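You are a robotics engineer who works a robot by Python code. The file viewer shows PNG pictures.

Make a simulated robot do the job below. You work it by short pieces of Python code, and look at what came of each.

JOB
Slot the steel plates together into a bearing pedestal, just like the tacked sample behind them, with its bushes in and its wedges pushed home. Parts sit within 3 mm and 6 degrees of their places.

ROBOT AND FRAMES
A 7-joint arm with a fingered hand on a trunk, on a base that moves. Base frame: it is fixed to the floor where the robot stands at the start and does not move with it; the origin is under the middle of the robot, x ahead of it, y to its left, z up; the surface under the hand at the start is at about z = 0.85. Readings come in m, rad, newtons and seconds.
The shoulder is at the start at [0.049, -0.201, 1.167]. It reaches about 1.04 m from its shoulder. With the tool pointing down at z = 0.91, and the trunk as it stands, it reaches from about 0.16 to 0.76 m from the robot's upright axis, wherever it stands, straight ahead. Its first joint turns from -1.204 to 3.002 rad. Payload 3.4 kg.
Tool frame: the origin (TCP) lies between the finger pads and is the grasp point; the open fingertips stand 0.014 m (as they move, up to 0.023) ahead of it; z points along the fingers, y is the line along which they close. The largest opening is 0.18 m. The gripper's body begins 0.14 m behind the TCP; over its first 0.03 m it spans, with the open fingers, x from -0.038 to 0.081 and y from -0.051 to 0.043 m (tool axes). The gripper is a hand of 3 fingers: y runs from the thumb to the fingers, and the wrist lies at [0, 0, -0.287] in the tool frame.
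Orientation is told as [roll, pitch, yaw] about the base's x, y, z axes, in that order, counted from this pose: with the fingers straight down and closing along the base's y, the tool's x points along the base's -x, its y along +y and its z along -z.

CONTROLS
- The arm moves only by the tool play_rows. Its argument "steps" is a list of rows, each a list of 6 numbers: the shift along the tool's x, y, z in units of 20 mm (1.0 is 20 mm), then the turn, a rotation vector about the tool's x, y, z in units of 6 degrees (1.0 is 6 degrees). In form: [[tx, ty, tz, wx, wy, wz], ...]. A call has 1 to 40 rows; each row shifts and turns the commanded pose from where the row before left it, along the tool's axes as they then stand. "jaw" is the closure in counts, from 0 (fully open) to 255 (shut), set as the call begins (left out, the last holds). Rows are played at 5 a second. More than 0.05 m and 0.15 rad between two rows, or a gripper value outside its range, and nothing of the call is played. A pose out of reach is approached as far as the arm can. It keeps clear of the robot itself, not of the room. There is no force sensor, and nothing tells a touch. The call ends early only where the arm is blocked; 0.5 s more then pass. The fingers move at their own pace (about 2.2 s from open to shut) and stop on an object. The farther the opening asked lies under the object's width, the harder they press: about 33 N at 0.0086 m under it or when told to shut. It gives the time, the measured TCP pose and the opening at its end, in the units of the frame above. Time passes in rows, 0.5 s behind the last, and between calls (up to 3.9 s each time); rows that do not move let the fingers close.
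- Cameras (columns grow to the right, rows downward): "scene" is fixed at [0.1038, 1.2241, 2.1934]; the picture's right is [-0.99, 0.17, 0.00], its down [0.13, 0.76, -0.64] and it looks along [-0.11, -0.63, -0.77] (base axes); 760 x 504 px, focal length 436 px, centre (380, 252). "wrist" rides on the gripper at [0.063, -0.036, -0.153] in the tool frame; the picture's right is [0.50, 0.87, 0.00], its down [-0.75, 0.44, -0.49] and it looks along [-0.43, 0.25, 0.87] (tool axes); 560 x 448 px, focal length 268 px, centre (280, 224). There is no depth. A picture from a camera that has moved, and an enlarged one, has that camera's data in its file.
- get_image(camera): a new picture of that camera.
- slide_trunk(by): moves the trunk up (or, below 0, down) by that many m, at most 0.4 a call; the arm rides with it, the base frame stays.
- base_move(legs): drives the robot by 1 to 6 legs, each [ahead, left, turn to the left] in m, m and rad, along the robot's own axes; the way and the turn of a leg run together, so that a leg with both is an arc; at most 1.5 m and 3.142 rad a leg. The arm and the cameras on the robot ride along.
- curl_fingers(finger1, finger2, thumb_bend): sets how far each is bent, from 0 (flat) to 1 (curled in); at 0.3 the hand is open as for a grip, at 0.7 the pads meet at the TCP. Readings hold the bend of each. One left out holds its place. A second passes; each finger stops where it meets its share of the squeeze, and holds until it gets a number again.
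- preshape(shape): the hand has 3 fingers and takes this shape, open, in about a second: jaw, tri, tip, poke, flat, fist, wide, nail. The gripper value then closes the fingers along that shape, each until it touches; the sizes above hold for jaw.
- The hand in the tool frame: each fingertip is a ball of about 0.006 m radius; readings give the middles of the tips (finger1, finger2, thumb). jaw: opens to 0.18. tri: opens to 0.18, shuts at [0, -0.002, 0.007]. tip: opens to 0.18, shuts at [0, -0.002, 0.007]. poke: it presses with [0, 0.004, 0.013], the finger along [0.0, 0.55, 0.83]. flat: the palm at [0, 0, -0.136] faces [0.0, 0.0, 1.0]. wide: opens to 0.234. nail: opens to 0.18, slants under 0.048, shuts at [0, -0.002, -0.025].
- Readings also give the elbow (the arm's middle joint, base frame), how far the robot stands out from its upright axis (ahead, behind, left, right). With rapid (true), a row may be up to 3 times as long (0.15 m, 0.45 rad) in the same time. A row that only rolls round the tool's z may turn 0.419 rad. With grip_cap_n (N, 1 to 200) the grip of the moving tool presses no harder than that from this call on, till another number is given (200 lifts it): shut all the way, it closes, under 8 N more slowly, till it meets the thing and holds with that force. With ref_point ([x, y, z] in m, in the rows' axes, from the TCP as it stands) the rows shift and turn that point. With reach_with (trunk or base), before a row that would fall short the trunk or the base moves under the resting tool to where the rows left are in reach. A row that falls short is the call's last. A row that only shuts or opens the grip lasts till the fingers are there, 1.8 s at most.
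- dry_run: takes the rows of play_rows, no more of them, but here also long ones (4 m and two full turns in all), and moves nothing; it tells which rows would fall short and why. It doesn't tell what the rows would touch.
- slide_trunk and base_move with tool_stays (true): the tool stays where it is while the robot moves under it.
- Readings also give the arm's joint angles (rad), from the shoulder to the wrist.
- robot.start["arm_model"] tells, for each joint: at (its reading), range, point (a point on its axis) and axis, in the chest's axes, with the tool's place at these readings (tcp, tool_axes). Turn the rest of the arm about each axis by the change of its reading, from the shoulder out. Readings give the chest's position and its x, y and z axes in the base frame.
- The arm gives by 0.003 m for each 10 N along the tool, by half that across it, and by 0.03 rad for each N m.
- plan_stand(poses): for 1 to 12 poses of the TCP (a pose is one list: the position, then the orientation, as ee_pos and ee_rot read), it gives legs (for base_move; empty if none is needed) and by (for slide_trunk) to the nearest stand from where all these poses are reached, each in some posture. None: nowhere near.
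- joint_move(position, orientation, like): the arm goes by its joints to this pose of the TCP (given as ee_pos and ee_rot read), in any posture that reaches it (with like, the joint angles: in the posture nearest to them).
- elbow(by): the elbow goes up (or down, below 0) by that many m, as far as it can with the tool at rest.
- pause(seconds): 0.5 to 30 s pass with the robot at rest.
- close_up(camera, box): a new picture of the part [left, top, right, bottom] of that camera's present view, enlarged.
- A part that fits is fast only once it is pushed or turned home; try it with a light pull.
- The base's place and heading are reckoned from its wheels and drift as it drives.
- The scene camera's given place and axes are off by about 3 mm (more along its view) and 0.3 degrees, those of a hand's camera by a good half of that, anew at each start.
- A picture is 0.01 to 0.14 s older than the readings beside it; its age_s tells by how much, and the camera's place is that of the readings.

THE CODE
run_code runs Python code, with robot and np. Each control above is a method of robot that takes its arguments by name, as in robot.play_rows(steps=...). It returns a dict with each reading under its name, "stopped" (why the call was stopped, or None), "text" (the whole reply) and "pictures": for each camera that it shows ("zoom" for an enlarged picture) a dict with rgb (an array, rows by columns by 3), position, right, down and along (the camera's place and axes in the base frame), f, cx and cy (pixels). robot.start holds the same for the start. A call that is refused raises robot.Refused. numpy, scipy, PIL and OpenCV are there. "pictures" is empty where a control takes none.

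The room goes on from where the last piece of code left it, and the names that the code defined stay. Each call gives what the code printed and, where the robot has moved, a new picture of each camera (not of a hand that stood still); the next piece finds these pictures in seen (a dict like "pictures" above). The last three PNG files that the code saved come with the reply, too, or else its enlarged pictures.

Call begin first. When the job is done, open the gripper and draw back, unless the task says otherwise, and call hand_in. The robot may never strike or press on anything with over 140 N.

Request:
begin()

```text
The code runs in /workdir/runs/start0.
clock: 0.0
ee_pos: [0.5238, -0.0126, 1.1178]
ee_rot: [0.001, 0.001, 0.001]
grip_width: 0.1799
shape: jaw
bend: [0.3, 0.3, 0.3]
fingertips: [[0.0825, 0.0488, 0.0071], [-0.0831, 0.0481, 0.0068], [0.0, -0.0963, 0.0068]]
joint angles: [1.852, 0.391, -1.138, 1.806, 1.878, -2.011, -0.051]
elbow: [0.4082, -0.3205, 1.2485]
trunk travel left (down, up): [-0.275, 0.267]
robot x, y, heading: [-0.0, 0.0041, -0.002]
stands out: [0.616, 0.256, 0.24, 0.399]
chest position: [0.0338, -0.0036, 1.1693]
chest axes: [[0.995, 0.0003, -0.0995], [0.0, 1.0, 0.0028], [0.0995, -0.0028, 0.995]]
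at 0 s; pictures: scene, wrist
```

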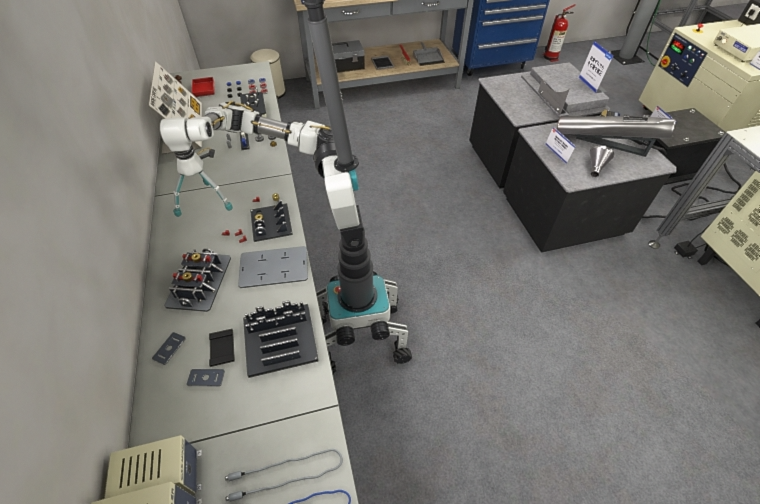

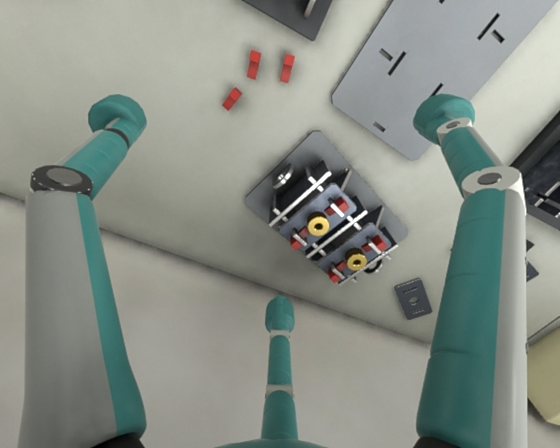

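```python
import numpy as np, json
from PIL import Image
print(robot.start.keys())
print(robot.start['arm_model'])
print(robot.start['text'])
for i,b in enumerate([[150,230,270,330],[215,180,335,270],[215,290,335,385]]):
    r=robot.close_up(camera='scene',box=b)
    p=r['pictures']['zoom']; print(p['rgb'].shape, {k:v for k,v in p.items() if k!='rgb'})
    Image.fromarray(p['rgb']).save(f'z{i}.png')
```

```text
dict_keys(['stopped', 'text', 'clock', 'ee_pos', 'ee_rot', 'grip_width', 'shape', 'bend', 'fingertips', 'joint angles', 'elbow', 'trunk travel left (down, up)', 'robot x, y, heading', 'stands out', 'chest position', 'chest axes', 'pictures', 'arm_model'])
{'at': [1.85214, 0.39165, -1.13726, 1.80589, 1.87832, -2.01044, -0.05027], 'range': [[-1.15192, 2.96706], [-0.40143, 2.56563], [-2.56563, 2.56563], [0.03491, 2.51327], [-2.86234, 2.86234], [-2.00713, 2.00713], [-3.00197, 3.00197]], 'point': [[0.0156, -0.1228, 0.0006], [0.0155, -0.1977, 0.0008], [0.1179, -0.2417, 0.031], [0.3637, -0.3174, 0.1173], [0.3932, -0.2201, 0.1773], [0.4596, -0.0046, 0.2864], [0.4652, -0.0049, 0.2317]], 'axis': [[-0.0003, -1.0, 0.0028], [0.2812, -0.0028, -0.9596], [0.8869, -0.3812, 0.261], [-0.4092, -0.3859, 0.8268], [0.002, 0.9058, 0.4238], [0.9935, -0.05, 0.1022], [0.1021, -0.0047, -0.9948]], 'slides': [False, False, False, False, False, False, False], 'tcp': [0.4889, -0.006, 0.0007], 'tool_axes': [[-0.9948, -0.0003, -0.1021], [0.0002, 1.0, -0.0047], [0.1021, -0.0047, -0.9948]]}
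clock: 0.0
ee_pos: [0.5238, -0.0126, 1.1178]
ee_rot: [0.001, 0.001, 0.001]
grip_width: 0.1799
shape: jaw
bend: [0.3, 0.3, 0.3]
fingertips: [[0.0825, 0.0488, 0.0071], [-0.0831, 0.0481, 0.0068], [0.0, -0.0963, 0.0068]]
joint angles: [1.852, 0.391, -1.138, 1.806, 1.878, -2.011, -0.051]
elbow: [0.4082, -0.3205, 1.2485]
trunk travel left (down, up): [-0.275, 0.267]
robot x, y, heading: [-0.0, 0.0041, -0.002]
stands out: [0.616, 0.256, 0.24, 0.399]
chest position: [0.0338, -0.0036, 1.1693]
chest axes: [[0.995, 0.0003, -0.0995], [0.0, 1.0, 0.0028], [0.0995, -0.0028, 0.995]]
(504, 760, 3) {'position': array([0.1038, 1.2241, 2.1934]), 'right': array([-0.9852,  0.1711,  0.    ]), 'down': array([ 0.1312,  0.7556, -0.6418]), 'along': array([-0.1098, -0.6323, -0.7669]), 'f': 2195.1, 'cx': 1236.8, 'cy': 110.9, 'age_s': 0.034}
(504, 760, 3) {'position': array([0.1038, 1.2241, 2.1934]), 'right': array([-0.9852,  0.1711,  0.    ]), 'down': array([ 0.1312,  0.7556, -0.6418]), 'along': array([-0.1098, -0.6323, -0.7669]), 'f': 2439.0, 'cx': 968.0, 'cy': 403.2, 'age_s': 0.034}
(504, 760, 3) {'position': array([0.1038, 1.2241, 2.1934]), 'right': array([-0.9852,  0.1711,  0.    ]), 'down': array([ 0.1312,  0.7556, -0.6418]), 'along': array([-0.1098, -0.6323, -0.7669]), 'f': 2310.6, 'cx': 937.1, 'cy': -201.6, 'age_s': 0.034}
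at 0 s; pictures: z0.png, z1.png, z2.png
```

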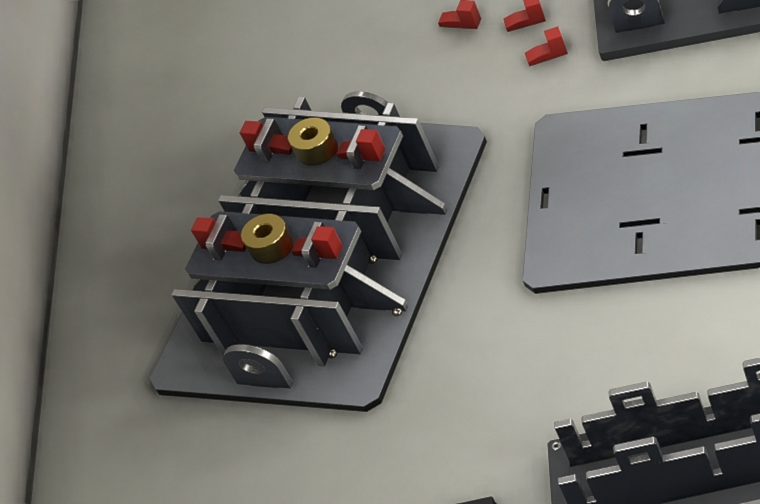

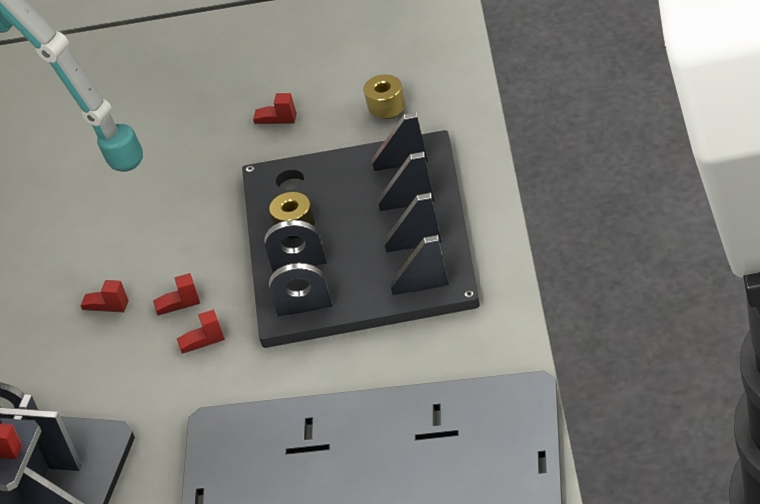

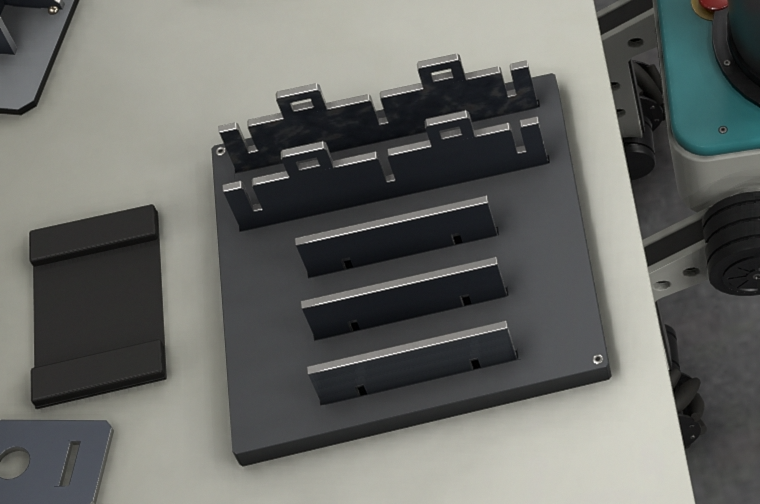

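```python
import time
for i,(c,b) in enumerate([('scene',[140,310,260,400]),('scene',[225,230,325,300]),('wrist',[235,120,425,300])]):
    r=robot.close_up(camera=c,box=b)
    p=r['pictures']['zoom']; print(p['rgb'].shape, {k:v for k,v in p.items() if k!='rgb'})
    Image.fromarray(p['rgb']).save(f'z{i}.png')
```

```text
(504, 760, 3) {'position': array([0.1038, 1.2241, 2.1934]), 'right': array([-0.9852,  0.1711,  0.    ]), 'down': array([ 0.1312,  0.7556, -0.6418]), 'along': array([-0.1098, -0.6323, -0.7669]), 'f': 2439.0, 'cx': 1388.0, 'cy': -324.8, 'age_s': 0.034}
(504, 760, 3) {'position': array([0.1038, 1.2241, 2.1934]), 'right': array([-0.9852,  0.1711,  0.    ]), 'down': array([ 0.1312,  0.7556, -0.6418]), 'along': array([-0.1098, -0.6323, -0.7669]), 'f': 3135.9, 'cx': 1136.0, 'cy': 158.4, 'age_s': 0.034}
(448, 560, 3) {'position': array([ 0.4614, -0.0482,  1.2698]), 'right': array([-0.5006,  0.8657,  0.0045]), 'down': array([0.7549, 0.4339, 0.4919]), 'along': array([ 0.4238,  0.2496, -0.8707]), 'f': 666.1, 'cx': 155.6, 'cy': 258.8, 'age_s': 0.026}
at 0 s; pictures: z0.png, z1.png, z2.png
```

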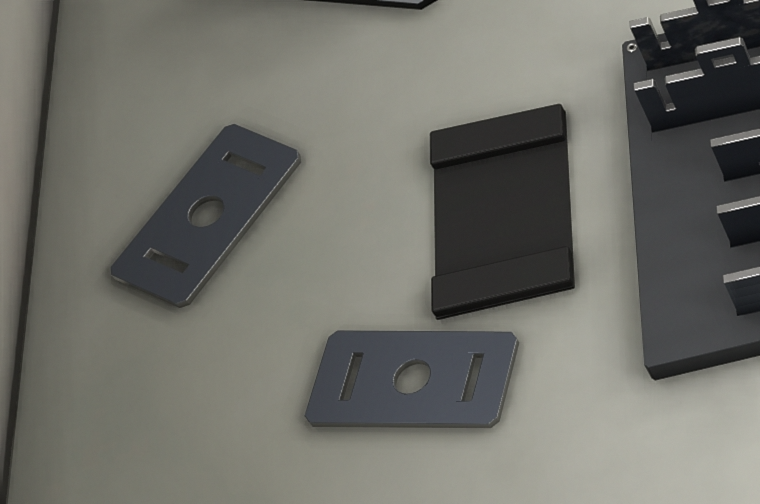

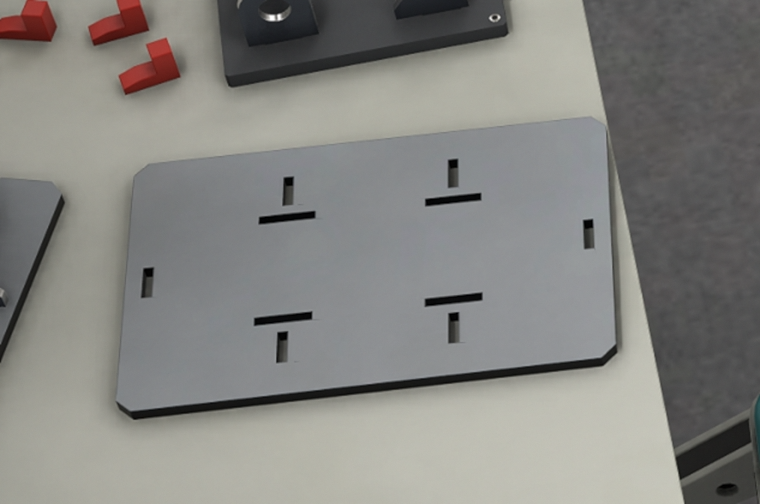

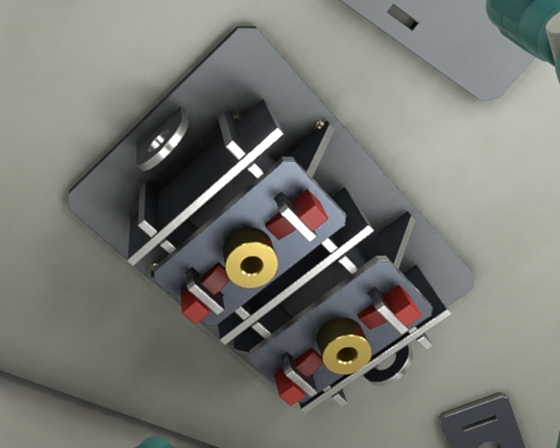

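```python
lib = r'''
import numpy as np, cv2, pickle, os
from PIL import Image, ImageDraw
from scipy.spatial.transform import Rotation as Rot
from scipy.optimize import least_squares
np.set_printoptions(precision=4, suppress=True, linewidth=160)
R0=np.diag([-1.,1,-1])
def rpy2R(rpy): return Rot.from_euler('xyz',rpy).as_matrix()@R0
def R2rpy(R): return Rot.from_matrix(R@R0.T).as_euler('xyz')
def Rz(a): return Rot.from_euler('z',a).as_matrix()
def Rx(a): return Rot.from_euler('x',a).as_matrix()
def Ry(a): return Rot.from_euler('y',a).as_matrix()
def rv(v): return Rot.from_rotvec(v).as_matrix()
D=np.pi/180
def camM(p): return np.array([p['right'],p['down'],p['along']],float)
def ray(p,uv):
    d=np.array([(uv[0]-p['cx'])/p['f'],(uv[1]-p['cy'])/p['f'],1.])@camM(p)
    return np.array(p['position'],float), d/np.linalg.norm(d)
def onz(p,uv,z):
    o,d=ray(p,uv); return o+d*(z-o[2])/d[2]
def onplane(p,uv,p0,n):
    o,d=ray(p,uv); return o+d*((np.array(p0)-o)@n)/(d@n)
def proj(p,X):
    X=np.asarray(X,float); c=(X-np.array(p['position']))@camM(p).T
    return np.stack([p['cx']+p['f']*c[...,0]/c[...,2],p['cy']+p['f']*c[...,1]/c[...,2]],-1)
def tri(obs):
    A=np.zeros((3,3)); b=np.zeros(3); L=[]
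    for p,uv in obs:
        o,d=ray(p,uv); M=np.eye(3)-np.outer(d,d); A+=M; b+=M@o; L.append((M,o))
    X=np.linalg.solve(A,b)
    return X,[round(1000*float(np.linalg.norm(M@(X-o))),2) for M,o in L]
'''
open('lib.py','w').write(lib); exec(lib)
S=robot.start['pictures']['scene']; W=robot.start['pictures']['wrist']
print({k:v for k,v in W.items() if k!='rgb'})
for n,uv,z in [('base c1',(243,253),.856),('base c2',(306,247),.856),('base c3',(307,280),.856),('base c4',(239,287),.856),
 ('sample',(196,282),.86),('rack',(280,340),.87),('small rack',(271,221),.87),('cap1',(169,348),.856),('cap2',(206,377),.856),('rest',(222,347),.86),
 ('w1',(225,233),.855),('w2',(238,232),.855),('w3',(242,239),.855),('w4',(256,199),.855),('bush',(275,197),.86),('edge',(293,176),.85),('edge2',(338,405),.85),('wall',(157,197),.85),('wall2',(131,440),.85)]:
    print(n,onz(S,uv,z))
```

```text
{'position': array([ 0.4614, -0.0482,  1.2698]), 'right': array([-0.5006,  0.8657,  0.0045]), 'down': array([0.7549, 0.4339, 0.4919]), 'along': array([ 0.4238,  0.2496, -0.8707]), 'f': 267.6, 'cx': 280.0, 'cy': 224.0, 'age_s': 0.026}
base c1 [0.4527 0.0329 0.856 ]
base c2 [0.2026 0.0443 0.856 ]
base c3 [0.2093 0.2107 0.856 ]
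base c4 [0.4628 0.1996 0.856 ]
sample [0.6224 0.1514 0.86  ]
rack [0.3148 0.4582 0.87  ]
small rack [ 0.3377 -0.1134  0.87  ]
cap1 [0.6875 0.4163 0.856 ]
cap2 [0.5559 0.5438 0.856 ]
rest [0.51   0.4455 0.86  ]
w1 [ 0.5297 -0.0912  0.855 ]
w2 [ 0.4766 -0.0877  0.855 ]
w3 [ 0.459  -0.0451  0.855 ]
w4 [ 0.4045 -0.2779  0.855 ]
bush [ 0.3199 -0.2709  0.86  ]
edge [ 0.2353 -0.4135  0.85  ]
edge2 [0.1462 0.7052 0.85  ]
wall [ 0.8444 -0.3729  0.85  ]
wall2 [0.7603 0.7043 0.85  ]
at 0 s; pictures: none, as the robot has not moved
```

```python
lib2 = r'''
AM=robot.start['arm_model']
ST={'r':robot.start,'cmd':None}
LOG=[]
def upd(r):
    if 'ee_pos' in r: ST['r']=r
    return r
def cur():
    r=ST['r']; return np.array(r['ee_pos'],float), rpy2R(r['ee_rot'])
def fk_chest(q,full=False):
    R=np.eye(3); t=np.zeros(3); pts=[];axs=[]
    for i in range(7):
        a=np.array(AM['axis'][i]); a=a/np.linalg.norm(a); p=np.array(AM['point'][i])
        pts.append(R@p+t); axs.append(R@a)
        Ri=rv(a*(q[i]-AM['at'][i])); ti=p-Ri@p
        t=R@ti+t; R=R@Ri
    P=R@np.array(AM['tcp'])+t; RR=R@np.array(AM['tool_axes']).T
    return (P,RR,np.array(pts),np.array(axs)) if full else (P,RR)
def chest(r=None):
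    r=r or ST['r']; return np.array(r['chest position']), np.array(r['chest axes']).T
def fk(q,ch=None):
    c,C=ch or chest(); P,R=fk_chest(q); return c+C@P, C@R
def mkrows(p0,Ra,p1,Rb,step=0.02,astep=0.1,nmin=1):
    w=Rot.from_matrix(Ra.T@Rb).as_rotvec(); d=np.array(p1)-p0
    n=int(max(nmin,np.ceil(np.linalg.norm(d)/step-1e-9),np.ceil(np.linalg.norm(w)/astep-1e-9)))
    rows=[];R=Ra.copy()
    for i in range(n):
        rows.append([float(x) for x in np.r_[R.T@d/n/0.02, w/n/(6*D)]]); R=R@rv(w/n)
    return rows
def show(r=None):
    r=r or ST['r']
    print('t',r['clock'],'pos',np.array(r['ee_pos']),'rpy°',np.round(np.array(r['ee_rot'])/D,2),'w',r['grip_width'],'q',np.round(r['joint angles'],2),'STOP:' if r['stopped'] else '',r['stopped'] or '')
'''
open('lib2.py','w').write(lib2); exec(lib2)
print(fk(robot.start['joint angles']), cur())
print(robot.start['ee_pos'],robot.start['ee_rot'],robot.start['joint angles'])
p,R=cur()
rows=mkrows(p,R,[0.45,0.0,1.06],rpy2R([0,0,0]))
d=robot.dry_run(steps=rows); print(d)
r=upd(robot.play_rows(steps=rows)); print(r['text']); print(r.keys())
r=upd(robot.play_rows(steps=[[0]*6]*2)); show()
r=upd(robot.play_rows(steps=[[0]*6]*2)); show()
```

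```text
(array([ 0.5203, -0.0094,  1.121 ]), array([[-1.    , -0.0015,  0.0025],
       [-0.0015,  1.    , -0.0033],
       [-0.0025, -0.0033, -1.    ]])) (array([ 0.5238, -0.0126,  1.1178]), array([[-1.   , -0.001, -0.001],
       [-0.001,  1.   ,  0.001],
       [ 0.001,  0.001, -1.   ]]))
[0.5238, -0.0126, 1.1178] [0.001, 0.001, 0.001] [1.852, 0.391, -1.138, 1.806, 1.878, -2.011, -0.051]
{'stopped': None, 'text': 'every row is in reach\nfingertips at the last pose, as now bent (base frame): [[0.366, 0.049, 1.054], [0.532, 0.049, 1.054], [0.449, -0.095, 1.054]]', 'every row is in reach': '', 'fingertips at the last pose, as now bent (base frame)': [[0.366, 0.049, 1.054], [0.532, 0.049, 1.054], [0.449, -0.095, 1.054]], 'pictures': {}}
clock: 2.4
ee_pos: [0.4482, 0.0016, 1.0611]
ee_rot: [0.001, 0.001, 0.001]
grip_width: 0.1799
shape: jaw
bend: [0.3, 0.3, 0.3]
fingertips: [[0.0825, 0.0488, 0.0071], [-0.0831, 0.0481, 0.0068], [0.0, -0.0963, 0.0068]]
joint angles: [1.972, 0.487, -1.393, 2.098, 1.977, -1.703, 0.093]
elbow: [0.3809, -0.3538, 1.2882]
joints allow a turn about the tool's z of: [3.665, -3.142]
trunk travel left (down, up): [-0.275, 0.267]
robot x, y, heading: [-0.0, 0.0041, -0.002]
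stands out: [0.541, 0.256, 0.24, 0.426]
chest position: [0.0298, -0.0035, 1.1758]
chest axes: [[0.9959, 0.0003, -0.0908], [0.0, 1.0, 0.0029], [0.0908, -0.0029, 0.9959]]
dict_keys(['stopped', 'text', 'clock', 'ee_pos', 'ee_rot', 'grip_width', 'shape', 'bend', 'fingertips', 'joint angles', 'elbow', "joints allow a turn about the tool's z of", 'trunk travel left (down, up)', 'robot x, y, heading', 'stands out', 'chest position', 'chest axes', 'pictures'])
t 2.8 pos [0.4482 0.0017 1.0612] rpy° [0.06 0.06 0.06] w 0.1799 q [ 1.97  0.49 -1.39  2.1   1.98 -1.7   0.09]  
t 3.3 pos [0.4482 0.0017 1.0612] rpy° [0.06 0.06 0.06] w 0.1799 q [ 1.97  0.49 -1.39  2.1   1.98 -1.7   0.09]
at 3 s; pictures: scene, wrist
```

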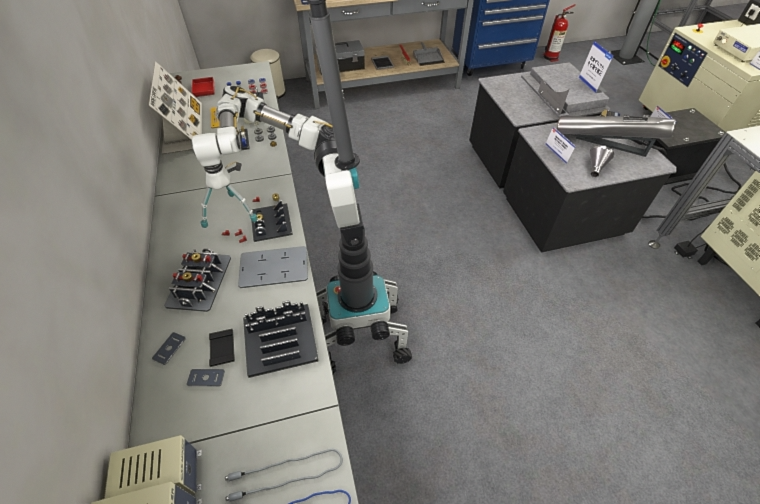

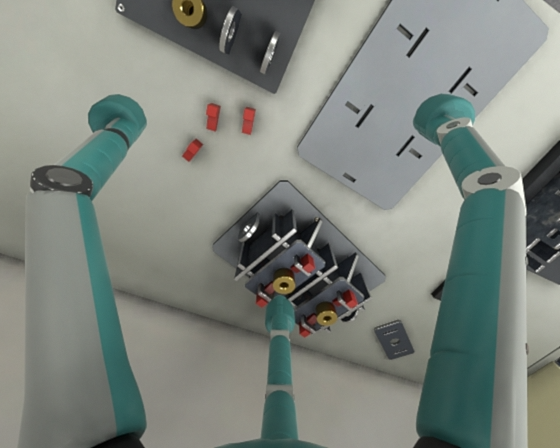

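```python
lib3 = r'''
def sync():
    ST['cmd']=cur()
def play(rows,**kw):
    p,R=ST['cmd']; p=p.copy(); R=R.copy(); r=None
    for i in range(0,len(rows),40):
        ch=rows[i:i+40]
        r=upd(robot.play_rows(steps=ch,**kw))
        for w in ch:
            p=p+R@np.array(w[:3])*0.02; R=R@rv(np.array(w[3:])*6*D)
        ST['cmd']=(p,R)
        if r['stopped']:
            print('STOPPED:',r['stopped']); break
    return r
def go(p=None,R=None,step=0.02,astep=0.1,hold=0,check=False,**kw):
    p0,Ra=ST['cmd']
    p=p0 if p is None else np.array(p,float); R=Ra if R is None else R
    rows=mkrows(p0,Ra,p,R,step,astep)+[[0.]*6]*hold
    if check:
        d=robot.dry_run(steps=rows[:40])
        if 'every row is in reach' not in d['text']:
            print(d['text']); raise RuntimeError('reach')
    r=play(rows,**kw)
    if r['stopped']: show(); raise RuntimeError('stopped')
    return r
def rel(d,**kw): return go(ST['cmd'][0]+np.array(d,float),**kw)
def err():
    p,R=cur(); pc,Rc=ST['cmd']
    return np.round((p-pc)*1000,1), np.round(Rot.from_matrix(R@Rc.T).as_rotvec()/D,2)
def yawR(deg): return rpy2R([0,0,deg*D])
def zoom(box,cam='wrist'):
    return robot.close_up(camera=cam,box=[float(b) for b in box])['pictures']['zoom']
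PICS={}
def hires(name=None,n=4,cam='wrist'):
    Wd,H=(560,448) if cam=='wrist' else (760,504)
    out=np.zeros((H*n,Wd*n,3),np.uint8)
    for i in range(n):
        for j in range(n):
            z=zoom([j*Wd/n,i*H/n,(j+1)*Wd/n,(i+1)*H/n],cam)
            out[i*H:(i+1)*H,j*Wd:(j+1)*Wd]=z['rgb']
            if i==0 and j==0: P=dict(z)
            else:
                e=(z['cx']+j*Wd-P['cx'],z['cy']+i*H-P['cy'],z['f']-P['f'])
                if max(map(abs,e))>0.3: print('tile mismatch',i,j,e)
    P['rgb']=out; P['tool']=cur(); P['tips']=ST['r']['fingertips']; P['q']=ST['r']['joint angles']
    if name:
        PICS[name]=P; pickle.dump(P,open(name+'.pk','wb'))
    return P
def save(P,fn,box=None,scale=1.0,gamma=1.0,marks=None,lines=None,grid=0):
    a=P['rgb'] if isinstance(P,dict) else P
    if box is None: box=[0,0,a.shape[1],a.shape[0]]
    box=[int(b) for b in box]
    im=Image.fromarray(a).crop(box)
    if gamma!=1: im=Image.fromarray((255*(np.asarray(im)/255.)**gamma).astype(np.uint8))
    im=im.resize((int(im.width*scale),int(im.height*scale)),Image.LANCZOS)
    dr=ImageDraw.Draw(im)
    f=lambda u:((u[0]-box[0])*scale-.5,(u[1]-box[1])*scale-.5)
    if grid:
        for x in range(-(-box[0]//grid)*grid,box[2],grid):
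            X=f((x,0))[0]; dr.line([(X,0),(X,8)],fill=(255,255,0)); dr.text((X+2,8),str(x),fill=(255,255,0))
        for y in range(-(-box[1]//grid)*grid,box[3],grid):
            Y=f((0,y))[1]; dr.line([(0,Y),(8,Y)],fill=(255,255,0)); dr.text((10,Y-5),str(y),fill=(255,255,0))
    for m in (marks if marks is not None else []):
        x,y=f(m); dr.ellipse([x-3,y-3,x+3,y+3],outline=(0,255,0))
    for L in (lines or []):
        dr.line([f(u) for u in L],fill=(0,255,0))
    im.save(fn)
'''
open('lib3.py','w').write(lib3); exec(lib3)
sync()
go([0.33,0.10,1.0],yawR(0),check=True); show(); print(err())
t=time.time(); P=hires('a1'); print(time.time()-t, P['f'],P['cx'],P['cy'],P['position'])
save(P,'v.png',scale=0.6)
```

```text
t 5.6 pos [0.3299 0.0973 1.0006] rpy° [-0.06 -0.11 -0.06] w 0.1799 q [ 1.97  0.23 -1.43  2.28  1.94 -1.54  0.5 ]  
(array([-0.1, -2.7,  0.6]), array([-0.06, -0.11, -0.06]))
9.291878938674927 1070.5 1120.0 896.0 [0.268  0.061  1.1524]
at 6 s; pictures: scene, wrist, v.png
```

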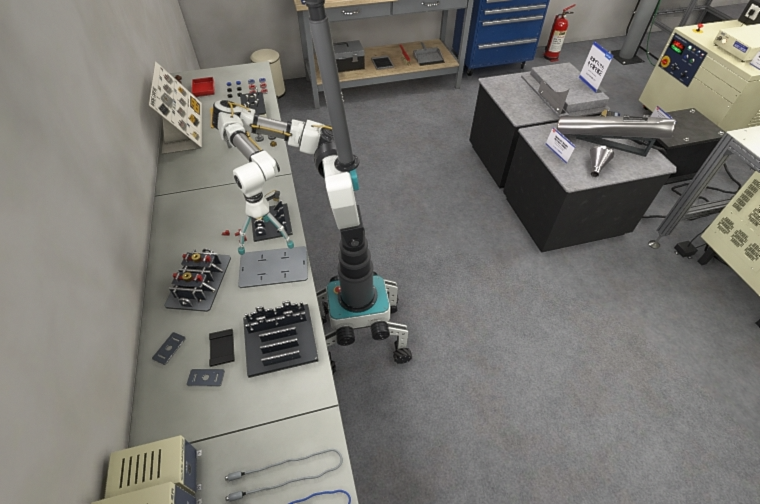

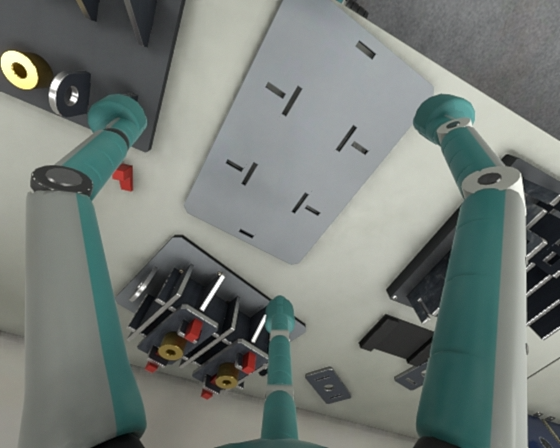

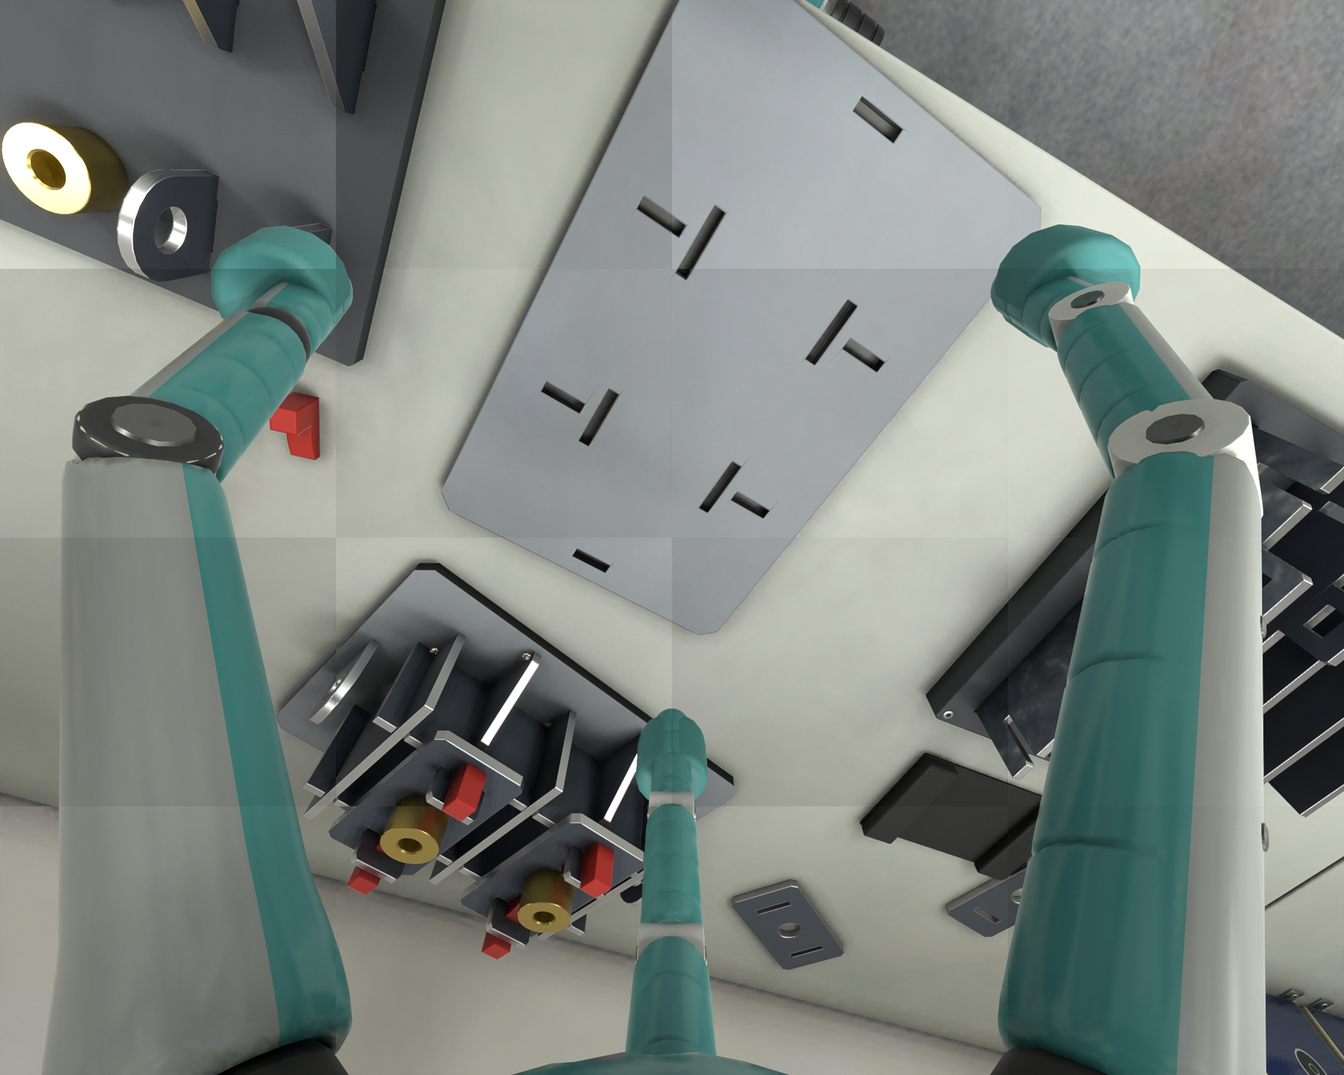

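```python
for nm,p,y in [('a2',[0.34,0.12,0.97],60),('a3',[0.36,0.12,1.0],120),('a4',[0.34,0.12,0.97],-60),('a5',[0.35,0.12,1.0],-120)]:
    if nm=='a4': go([0.35,0.12,1.0],yawR(20),check=True,astep=0.14)
    go(p,yawR(y),check=True,astep=0.14,hold=2); show(); print(err())
    P=hires(nm,3)
    save(P,nm+'.png',scale=0.6)
```

```text
t 8.0 pos [0.3428 0.1195 0.9673] rpy° [ 0.    0.06 59.7 ] w 0.1799 q [ 1.82  0.17 -1.41  2.24  1.8  -1.62 -0.52]  
(array([ 2.8, -0.5, -2.7]), array([-0.05,  0.03, -0.3 ]))
tile mismatch 0 1 (0.10000000000002274, 0.3000000000000682, 0.2999999999999545)
tile mismatch 1 2 (0.5, 0.10000000000002274, -0.20000000000004547)
t 10.4 pos [0.3607 0.119  0.9981] rpy° [  0.11   0.   119.86] w 0.1799 q [ 1.8   0.17 -1.33  2.17  1.83 -1.72 -1.62]  
(array([ 0.7, -1. , -1.9]), array([-0.06,  0.1 , -0.14]))
tile mismatch 0 1 (0.10000000000002274, 0.3000000000000682, 0.2999999999999545)
tile mismatch 1 2 (0.5, 0.10000000000002274, -0.20000000000004547)
t 16.1 pos [0.3417 0.1195 0.9692] rpy° [ -0.11   0.06 -60.16] w 0.1799 q [ 2.16  0.17 -1.62  2.22  1.98 -1.32  1.47]  
(array([ 1.7, -0.5, -0.8]), array([-0.01,  0.13, -0.16]))
tile mismatch 0 1 (0.10000000000002274, 0.3000000000000682, 0.2999999999999545)
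tile mismatch 1 2 (0.5, 0.10000000000002274, -0.20000000000004547)
t 18.2 pos [0.3516 0.1195 0.997 ] rpy° [  -0.06    0.06 -120.03] w 0.1799 q [ 2.35  0.16 -1.7   2.17  2.14 -1.22  2.39]  
(array([ 1.6, -0.5, -3. ]), array([ 0.08,  0.02, -0.03]))
tile mismatch 0 1 (0.10000000000002274, 0.3000000000000682, 0.2999999999999545)
tile mismatch 1 2 (0.5, 0.10000000000002274, -0.20000000000004547)
at 18 s; pictures: scene, wrist, a3.png, a4.png, a5.png
```

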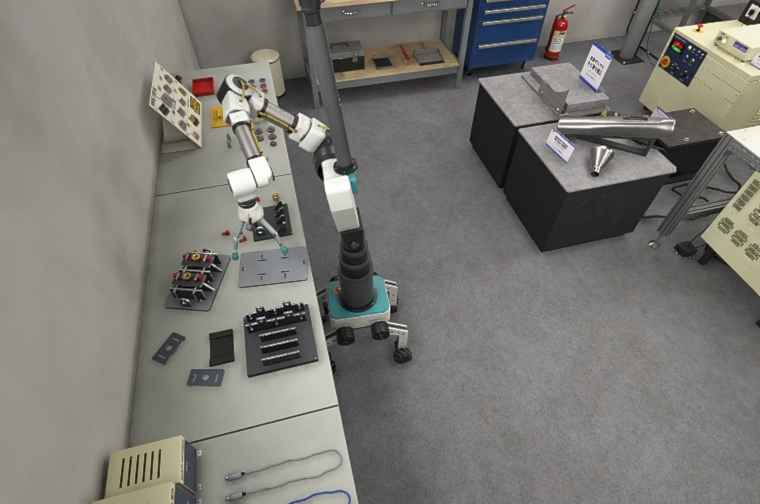

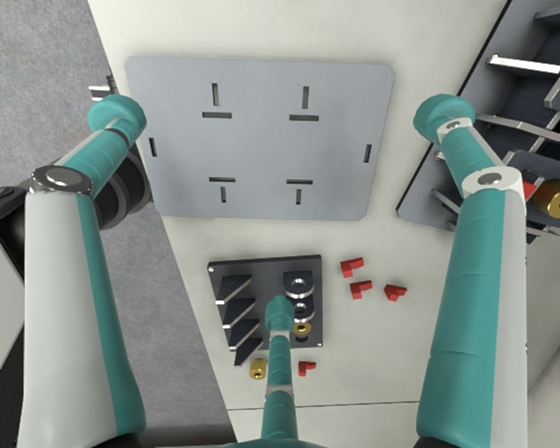

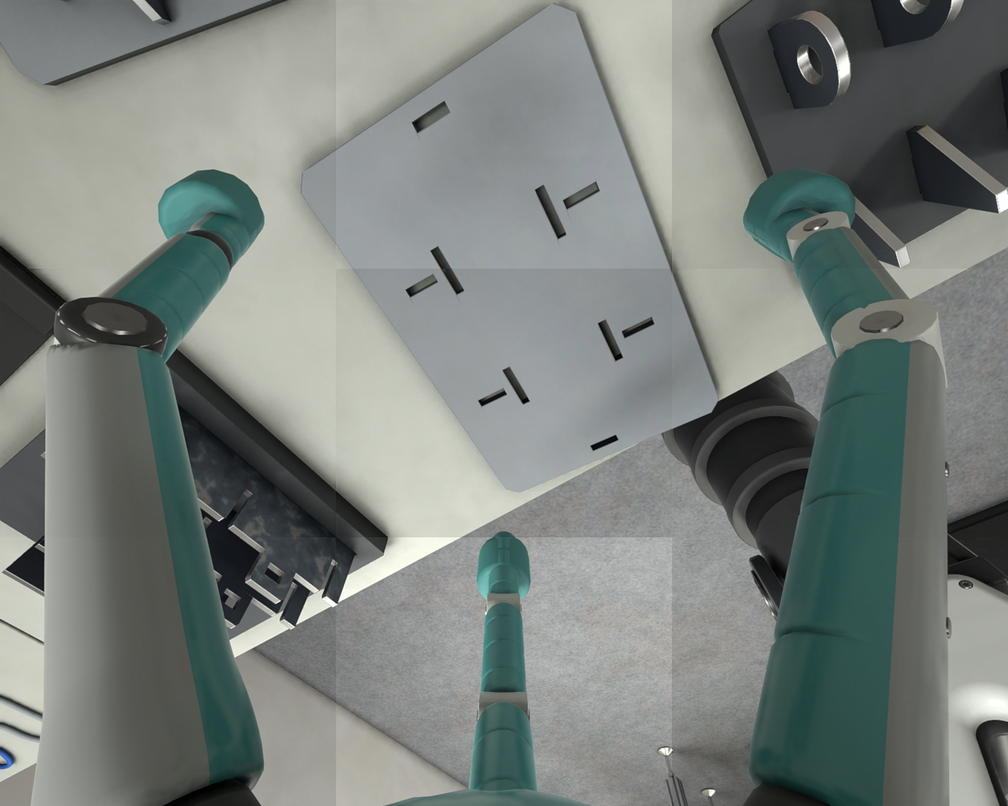

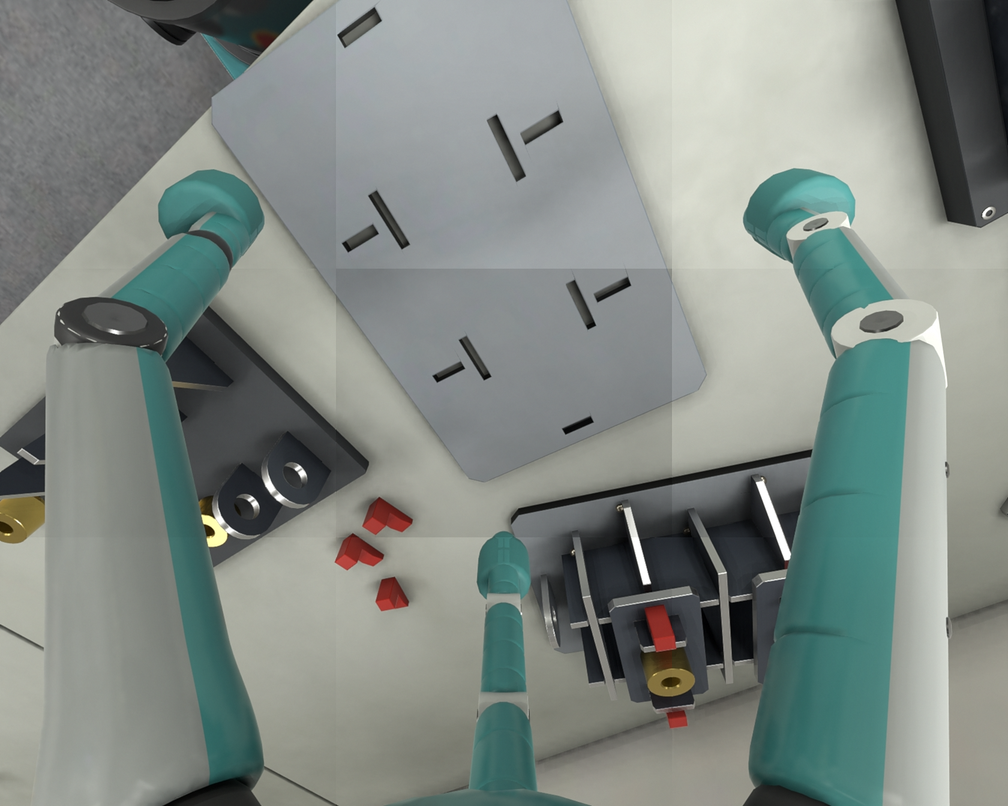

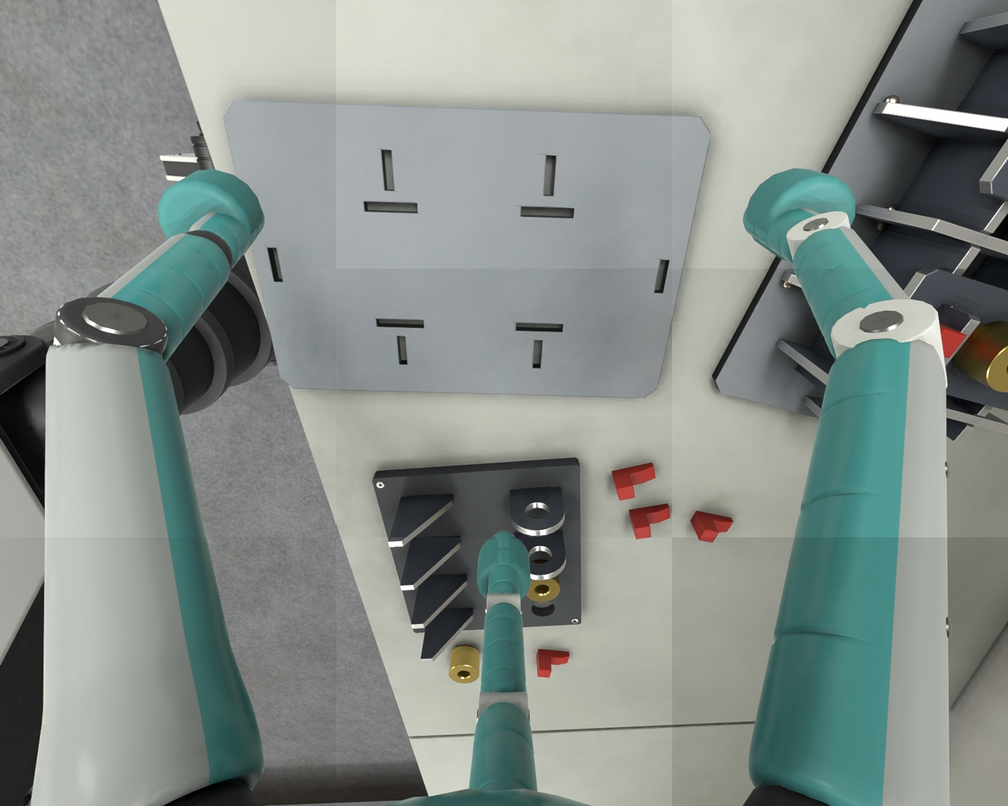

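```python
lib4 = r'''
def rect(P,o,ex,ey,w,h,res=0.00025):
    # picture of the plane through o; columns along ex, rows along ey; o in the middle
    nx,ny=int(round(w/res)),int(round(h/res))
    u=(np.arange(nx)+.5-nx/2)*res; v=(np.arange(ny)+.5-ny/2)*res
    X=np.array(o,float)+u[None,:,None]*np.array(ex,float)+v[:,None,None]*np.array(ey,float)
    uv=proj(P,X).astype(np.float32)-.5
    return cv2.remap(P['rgb'],uv[...,0],uv[...,1],cv2.INTER_LINEAR)
def ruler(a,res,tick=10,gamma=1.0,grid=False):
    if gamma!=1: a=(255*(a/255.)**gamma).astype(np.uint8)
    im=Image.fromarray(a); dr=ImageDraw.Draw(im,'RGBA'); ny,nx=a.shape[:2]; s=0.001/res
    for k in range(-400,401,tick):
        x=nx/2+k*s-.5
        if 0<=x<nx:
            dr.line([(x,0),(x,6)],fill=(255,255,0)); dr.text((x-6,7),str(k),fill=(255,255,0))
            if grid: dr.line([(x,0),(x,ny)],fill=(255,255,0,50))
        y=ny/2+k*s-.5
        if 0<=y<ny:
            dr.line([(0,y),(6,y)],fill=(255,255,0)); dr.text((8,y-5),str(k),fill=(255,255,0))
            if grid: dr.line([(0,y),(nx,y)],fill=(255,255,0,50))
    return np.asarray(im)
def sv(a,fn): Image.fromarray(a).save(fn)
def montage(L,cols,fn=None):
    h=max(a.shape[0] for a in L); w=max(a.shape[1] for a in L); rows=-(-len(L)//cols)
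    out=np.zeros((rows*(h+4),cols*(w+4),3),np.uint8)
    for i,a in enumerate(L): out[(i//cols)*(h+4):(i//cols)*(h+4)+a.shape[0],(i%cols)*(w+4):(i%cols)*(w+4)+a.shape[1]]=a
    if fn: sv(out,fn)
    return out
'''
open('lib4.py','w').write(lib4); exec(lib4)
L=[ruler(rect(PICS[n],[0.33,0.12,0.856],[1,0,0],[0,-1,0],0.3,0.2,0.0005),0.0005,20,grid=True) for n in ['a1','a2','a3','a4','a5']]
montage(L,2,'v.png')
```

```text
at 18 s; pictures: v.png
```

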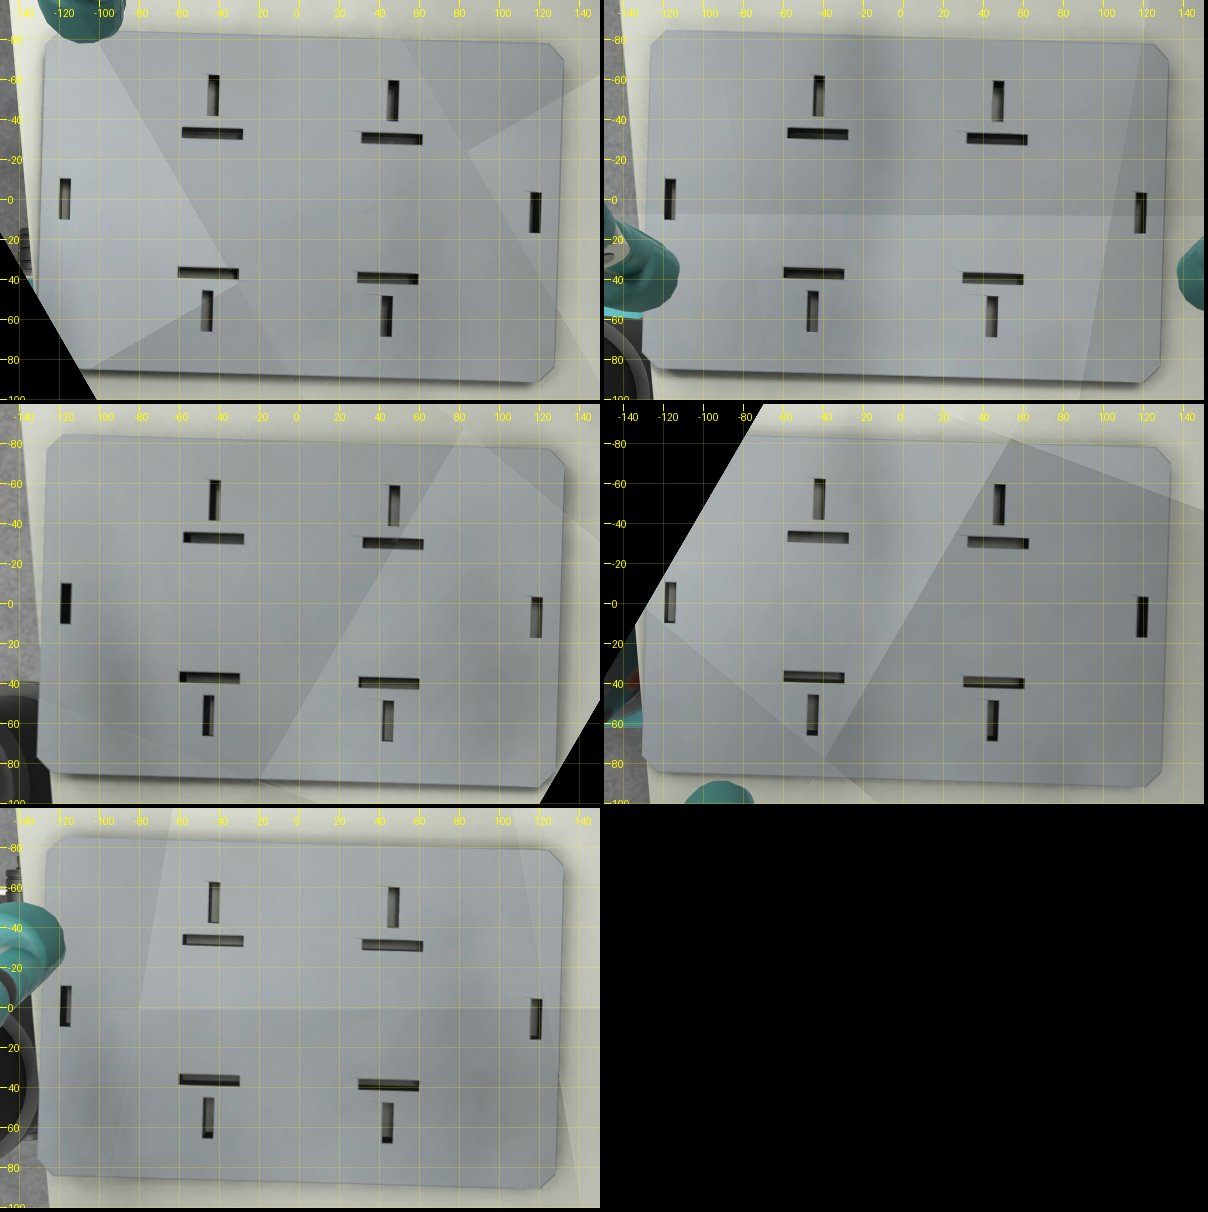

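```python
lib5 = r'''
from scipy.ndimage import map_coordinates, gaussian_filter1d
def gray(P):
    if 'g' not in P: P['g']=np.log(cv2.GaussianBlur(P['rgb'].astype(np.float32).mean(2),(0,0),0.6)+25)
    return P['g']
def lin(P):
    if 'l' not in P: P['l']=cv2.GaussianBlur(P['rgb'].astype(np.float32).mean(2),(0,0),0.6)
    return P['l']
def loop(pts): return [(np.array(pts[i],float),np.array(pts[(i+1)%len(pts)],float)) for i in range(len(pts))]
def rectloop(cx,cy,w,h,z=0): return loop([[cx-w/2,cy-h/2,z],[cx+w/2,cy-h/2,z],[cx+w/2,cy+h/2,z],[cx-w/2,cy+h/2,z]])
def find_edges(P,segs,rng=6,sp=0.002,thr=4,sign=0,margin=0.12,near=0.0):
    # returns list of (seg index, t, uv); sign>0: brighter on the left-hand normal in the picture
    g=lin(P); out=[]; H,W_=g.shape
    s=np.arange(-rng,rng+.01,0.25)
    for i,(a,b) in enumerate(segs):
        n=max(2,int(np.linalg.norm(b-a)/sp)); ts=np.linspace(margin,1-margin,n)
        X=a+ts[:,None]*(b-a)
        if np.any((X-P['position'])@P['along']<0.02): continue
        uv=proj(P,X); d=uv[-1]-uv[0]
        if np.linalg.norm(d)<1: continue
        d/=np.linalg.norm(d); nn=np.array([d[1],-d[0]])
        sg=sign[i] if hasattr(sign,'__len__') else sign
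        for t,u in zip(ts,uv):
            if not(rng+2<u[0]<W_-rng-2 and rng+2<u[1]<H-rng-2): continue
            pr=0
            for k in (-1,0,1):
                q=u+k*d+s[:,None]*nn-.5
                pr=pr+map_coordinates(g,[q[:,1],q[:,0]],order=1)/3
            gr=np.gradient(gaussian_filter1d(pr,2))*4
            v=np.abs(gr) if sg==0 else gr*sg
            vv=v*np.exp(-near*(s/rng)**2)
            j=int(np.argmax(vv[2:-2]))+2
            if v[j]<thr or v[j]<v[j-1] or v[j]<v[j+1]: continue
            den=v[j-1]-2*v[j]+v[j+1]; o=0 if den==0 else .5*(v[j-1]-v[j+1])/den
            out.append((i,t,u+(s[j]+o*.25)*nn))
    return out
def edge_res(P,segs,obs):
    if not obs: return np.zeros(0)
    A=proj(P,np.array([s[0] for s in segs])); B=proj(P,np.array([s[1] for s in segs]))
    idx=np.array([o[0] for o in obs]); U=np.array([o[2] for o in obs])
    d=B-A; d/=np.linalg.norm(d,axis=1,keepdims=True)+1e-12
    return (U[:,0]-A[idx,0])*d[idx,1]-(U[:,1]-A[idx,1])*d[idx,0]
def xf(segs,R,t): return [(R@a+t,R@b+t) for a,b in segs]
def camfix(P,x):
    # x: shift (m) and turn (rad) of the camera in its own axes
    M=camM(P); Q=dict(P); Q['position']=np.array(P['position'])+M.T@x[:3]
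    M2=(M.T@rv(x[3:6])).T; Q['right'],Q['down'],Q['along']=M2
    return Q
'''
open('lib5.py','w').write(lib5); exec(lib5)
def base_segs(d=None):
    d=np.array([45,35,54,118,5.6,30.6,20.6,20.6]) if d is None else d
    a,b,c,e,w,l1,l2,l3=np.array(d)/1000; S=[]
    for sx in(-1,1):
        for sy in(-1,1):
            S+=rectloop(sx*a,sy*b,l1,w)+rectloop(sx*a,sy*c,w,l2)
        S+=rectloop(sx*e,0,w,l3)
    return S
names=['a1','a2','a3','a4','a5']
for n in names: lin(PICS[n])
x=np.r_[0.3308,0.1168,0.856,-1.65*D,np.zeros(6),[45,35,54,118,5.6,30.6,20.6,20.6]]
def segs_of(x): return xf(base_segs(x[10:]),Rz(x[3]),x[:3])
for rng in (7,4,3):
    obs={n:find_edges(camfix(PICS[n],x[4:10]),segs_of(x),rng=rng,sign=-1) for n in names}
    f=lambda x:np.concatenate([edge_res(camfix(PICS[n],x[4:10]),segs_of(x),obs[n]) for n in names]+[x[4:7]/0.002*0.3,x[7:10]/0.003*.3])
    s=least_squares(f,x,loss='soft_l1',f_scale=0.5,x_scale=np.r_[[.001]*3,.003,[.001]*3,[.003]*3,[1]*8]); x=s.x
    print(x,[len(obs[n]) for n in names],np.std(s.fun))
for n in names:
    Q=camfix(PICS[n],x[4:10]); g=lambda y:edge_res(Q,xf(base_segs(x[10:]),Rz(y[3]),y[:3]),obs[n])
    s=least_squares(g,x[:4],loss='soft_l1',f_scale=.5); print(n,(s.x-x[:4])*1000,np.std(s.fun))
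Q=camfix(PICS['a5'],x[4:10])
save(Q,'v.png',box=[560,200,1160,660],scale=2,lines=[proj(Q,np.array(s)) for s in segs_of(x)])
```

```text
[  0.3307   0.1172   0.8621  -0.0407   0.0012   0.002   -0.0038  -0.0031  -0.0065   0.0097  44.616   34.7601  53.6234 117.0335   5.516   30.2495  20.3681
  20.3285] [280, 280, 280, 280, 280] 0.9793423919153212
[  0.3307   0.1172   0.8628  -0.0419   0.0011   0.0024  -0.0046  -0.0029  -0.0068   0.0108  44.6353  34.7788  53.6532 117.0705   5.5258  30.2517  20.3708
  20.3543] [280, 280, 280, 280, 280] 0.8272801143612318
[  0.3307   0.1172   0.863   -0.0419   0.0012   0.0025  -0.0047  -0.0029  -0.0068   0.0108  44.6341  34.7781  53.6521 117.0677   5.5256  30.251   20.3699
  20.3541] [280, 280, 280, 280, 280] 0.7743335616029738
a1 [-0.0829 -0.0848  0.175   0.232 ] 0.3924564500227935
a2 [ 0.034   0.0562 -0.2081  0.3191] 0.31084406807893017
a3 [-0.1105 -0.0527  0.1509 -0.415 ] 0.3280582821781946
a4 [ 0.5135 -0.0288  0.4474 -1.0283] 0.32778016074537775
a5 [-0.0839  0.3155 -0.078   1.6335] 0.21681309602485377
at 18 s; pictures: v.png
```

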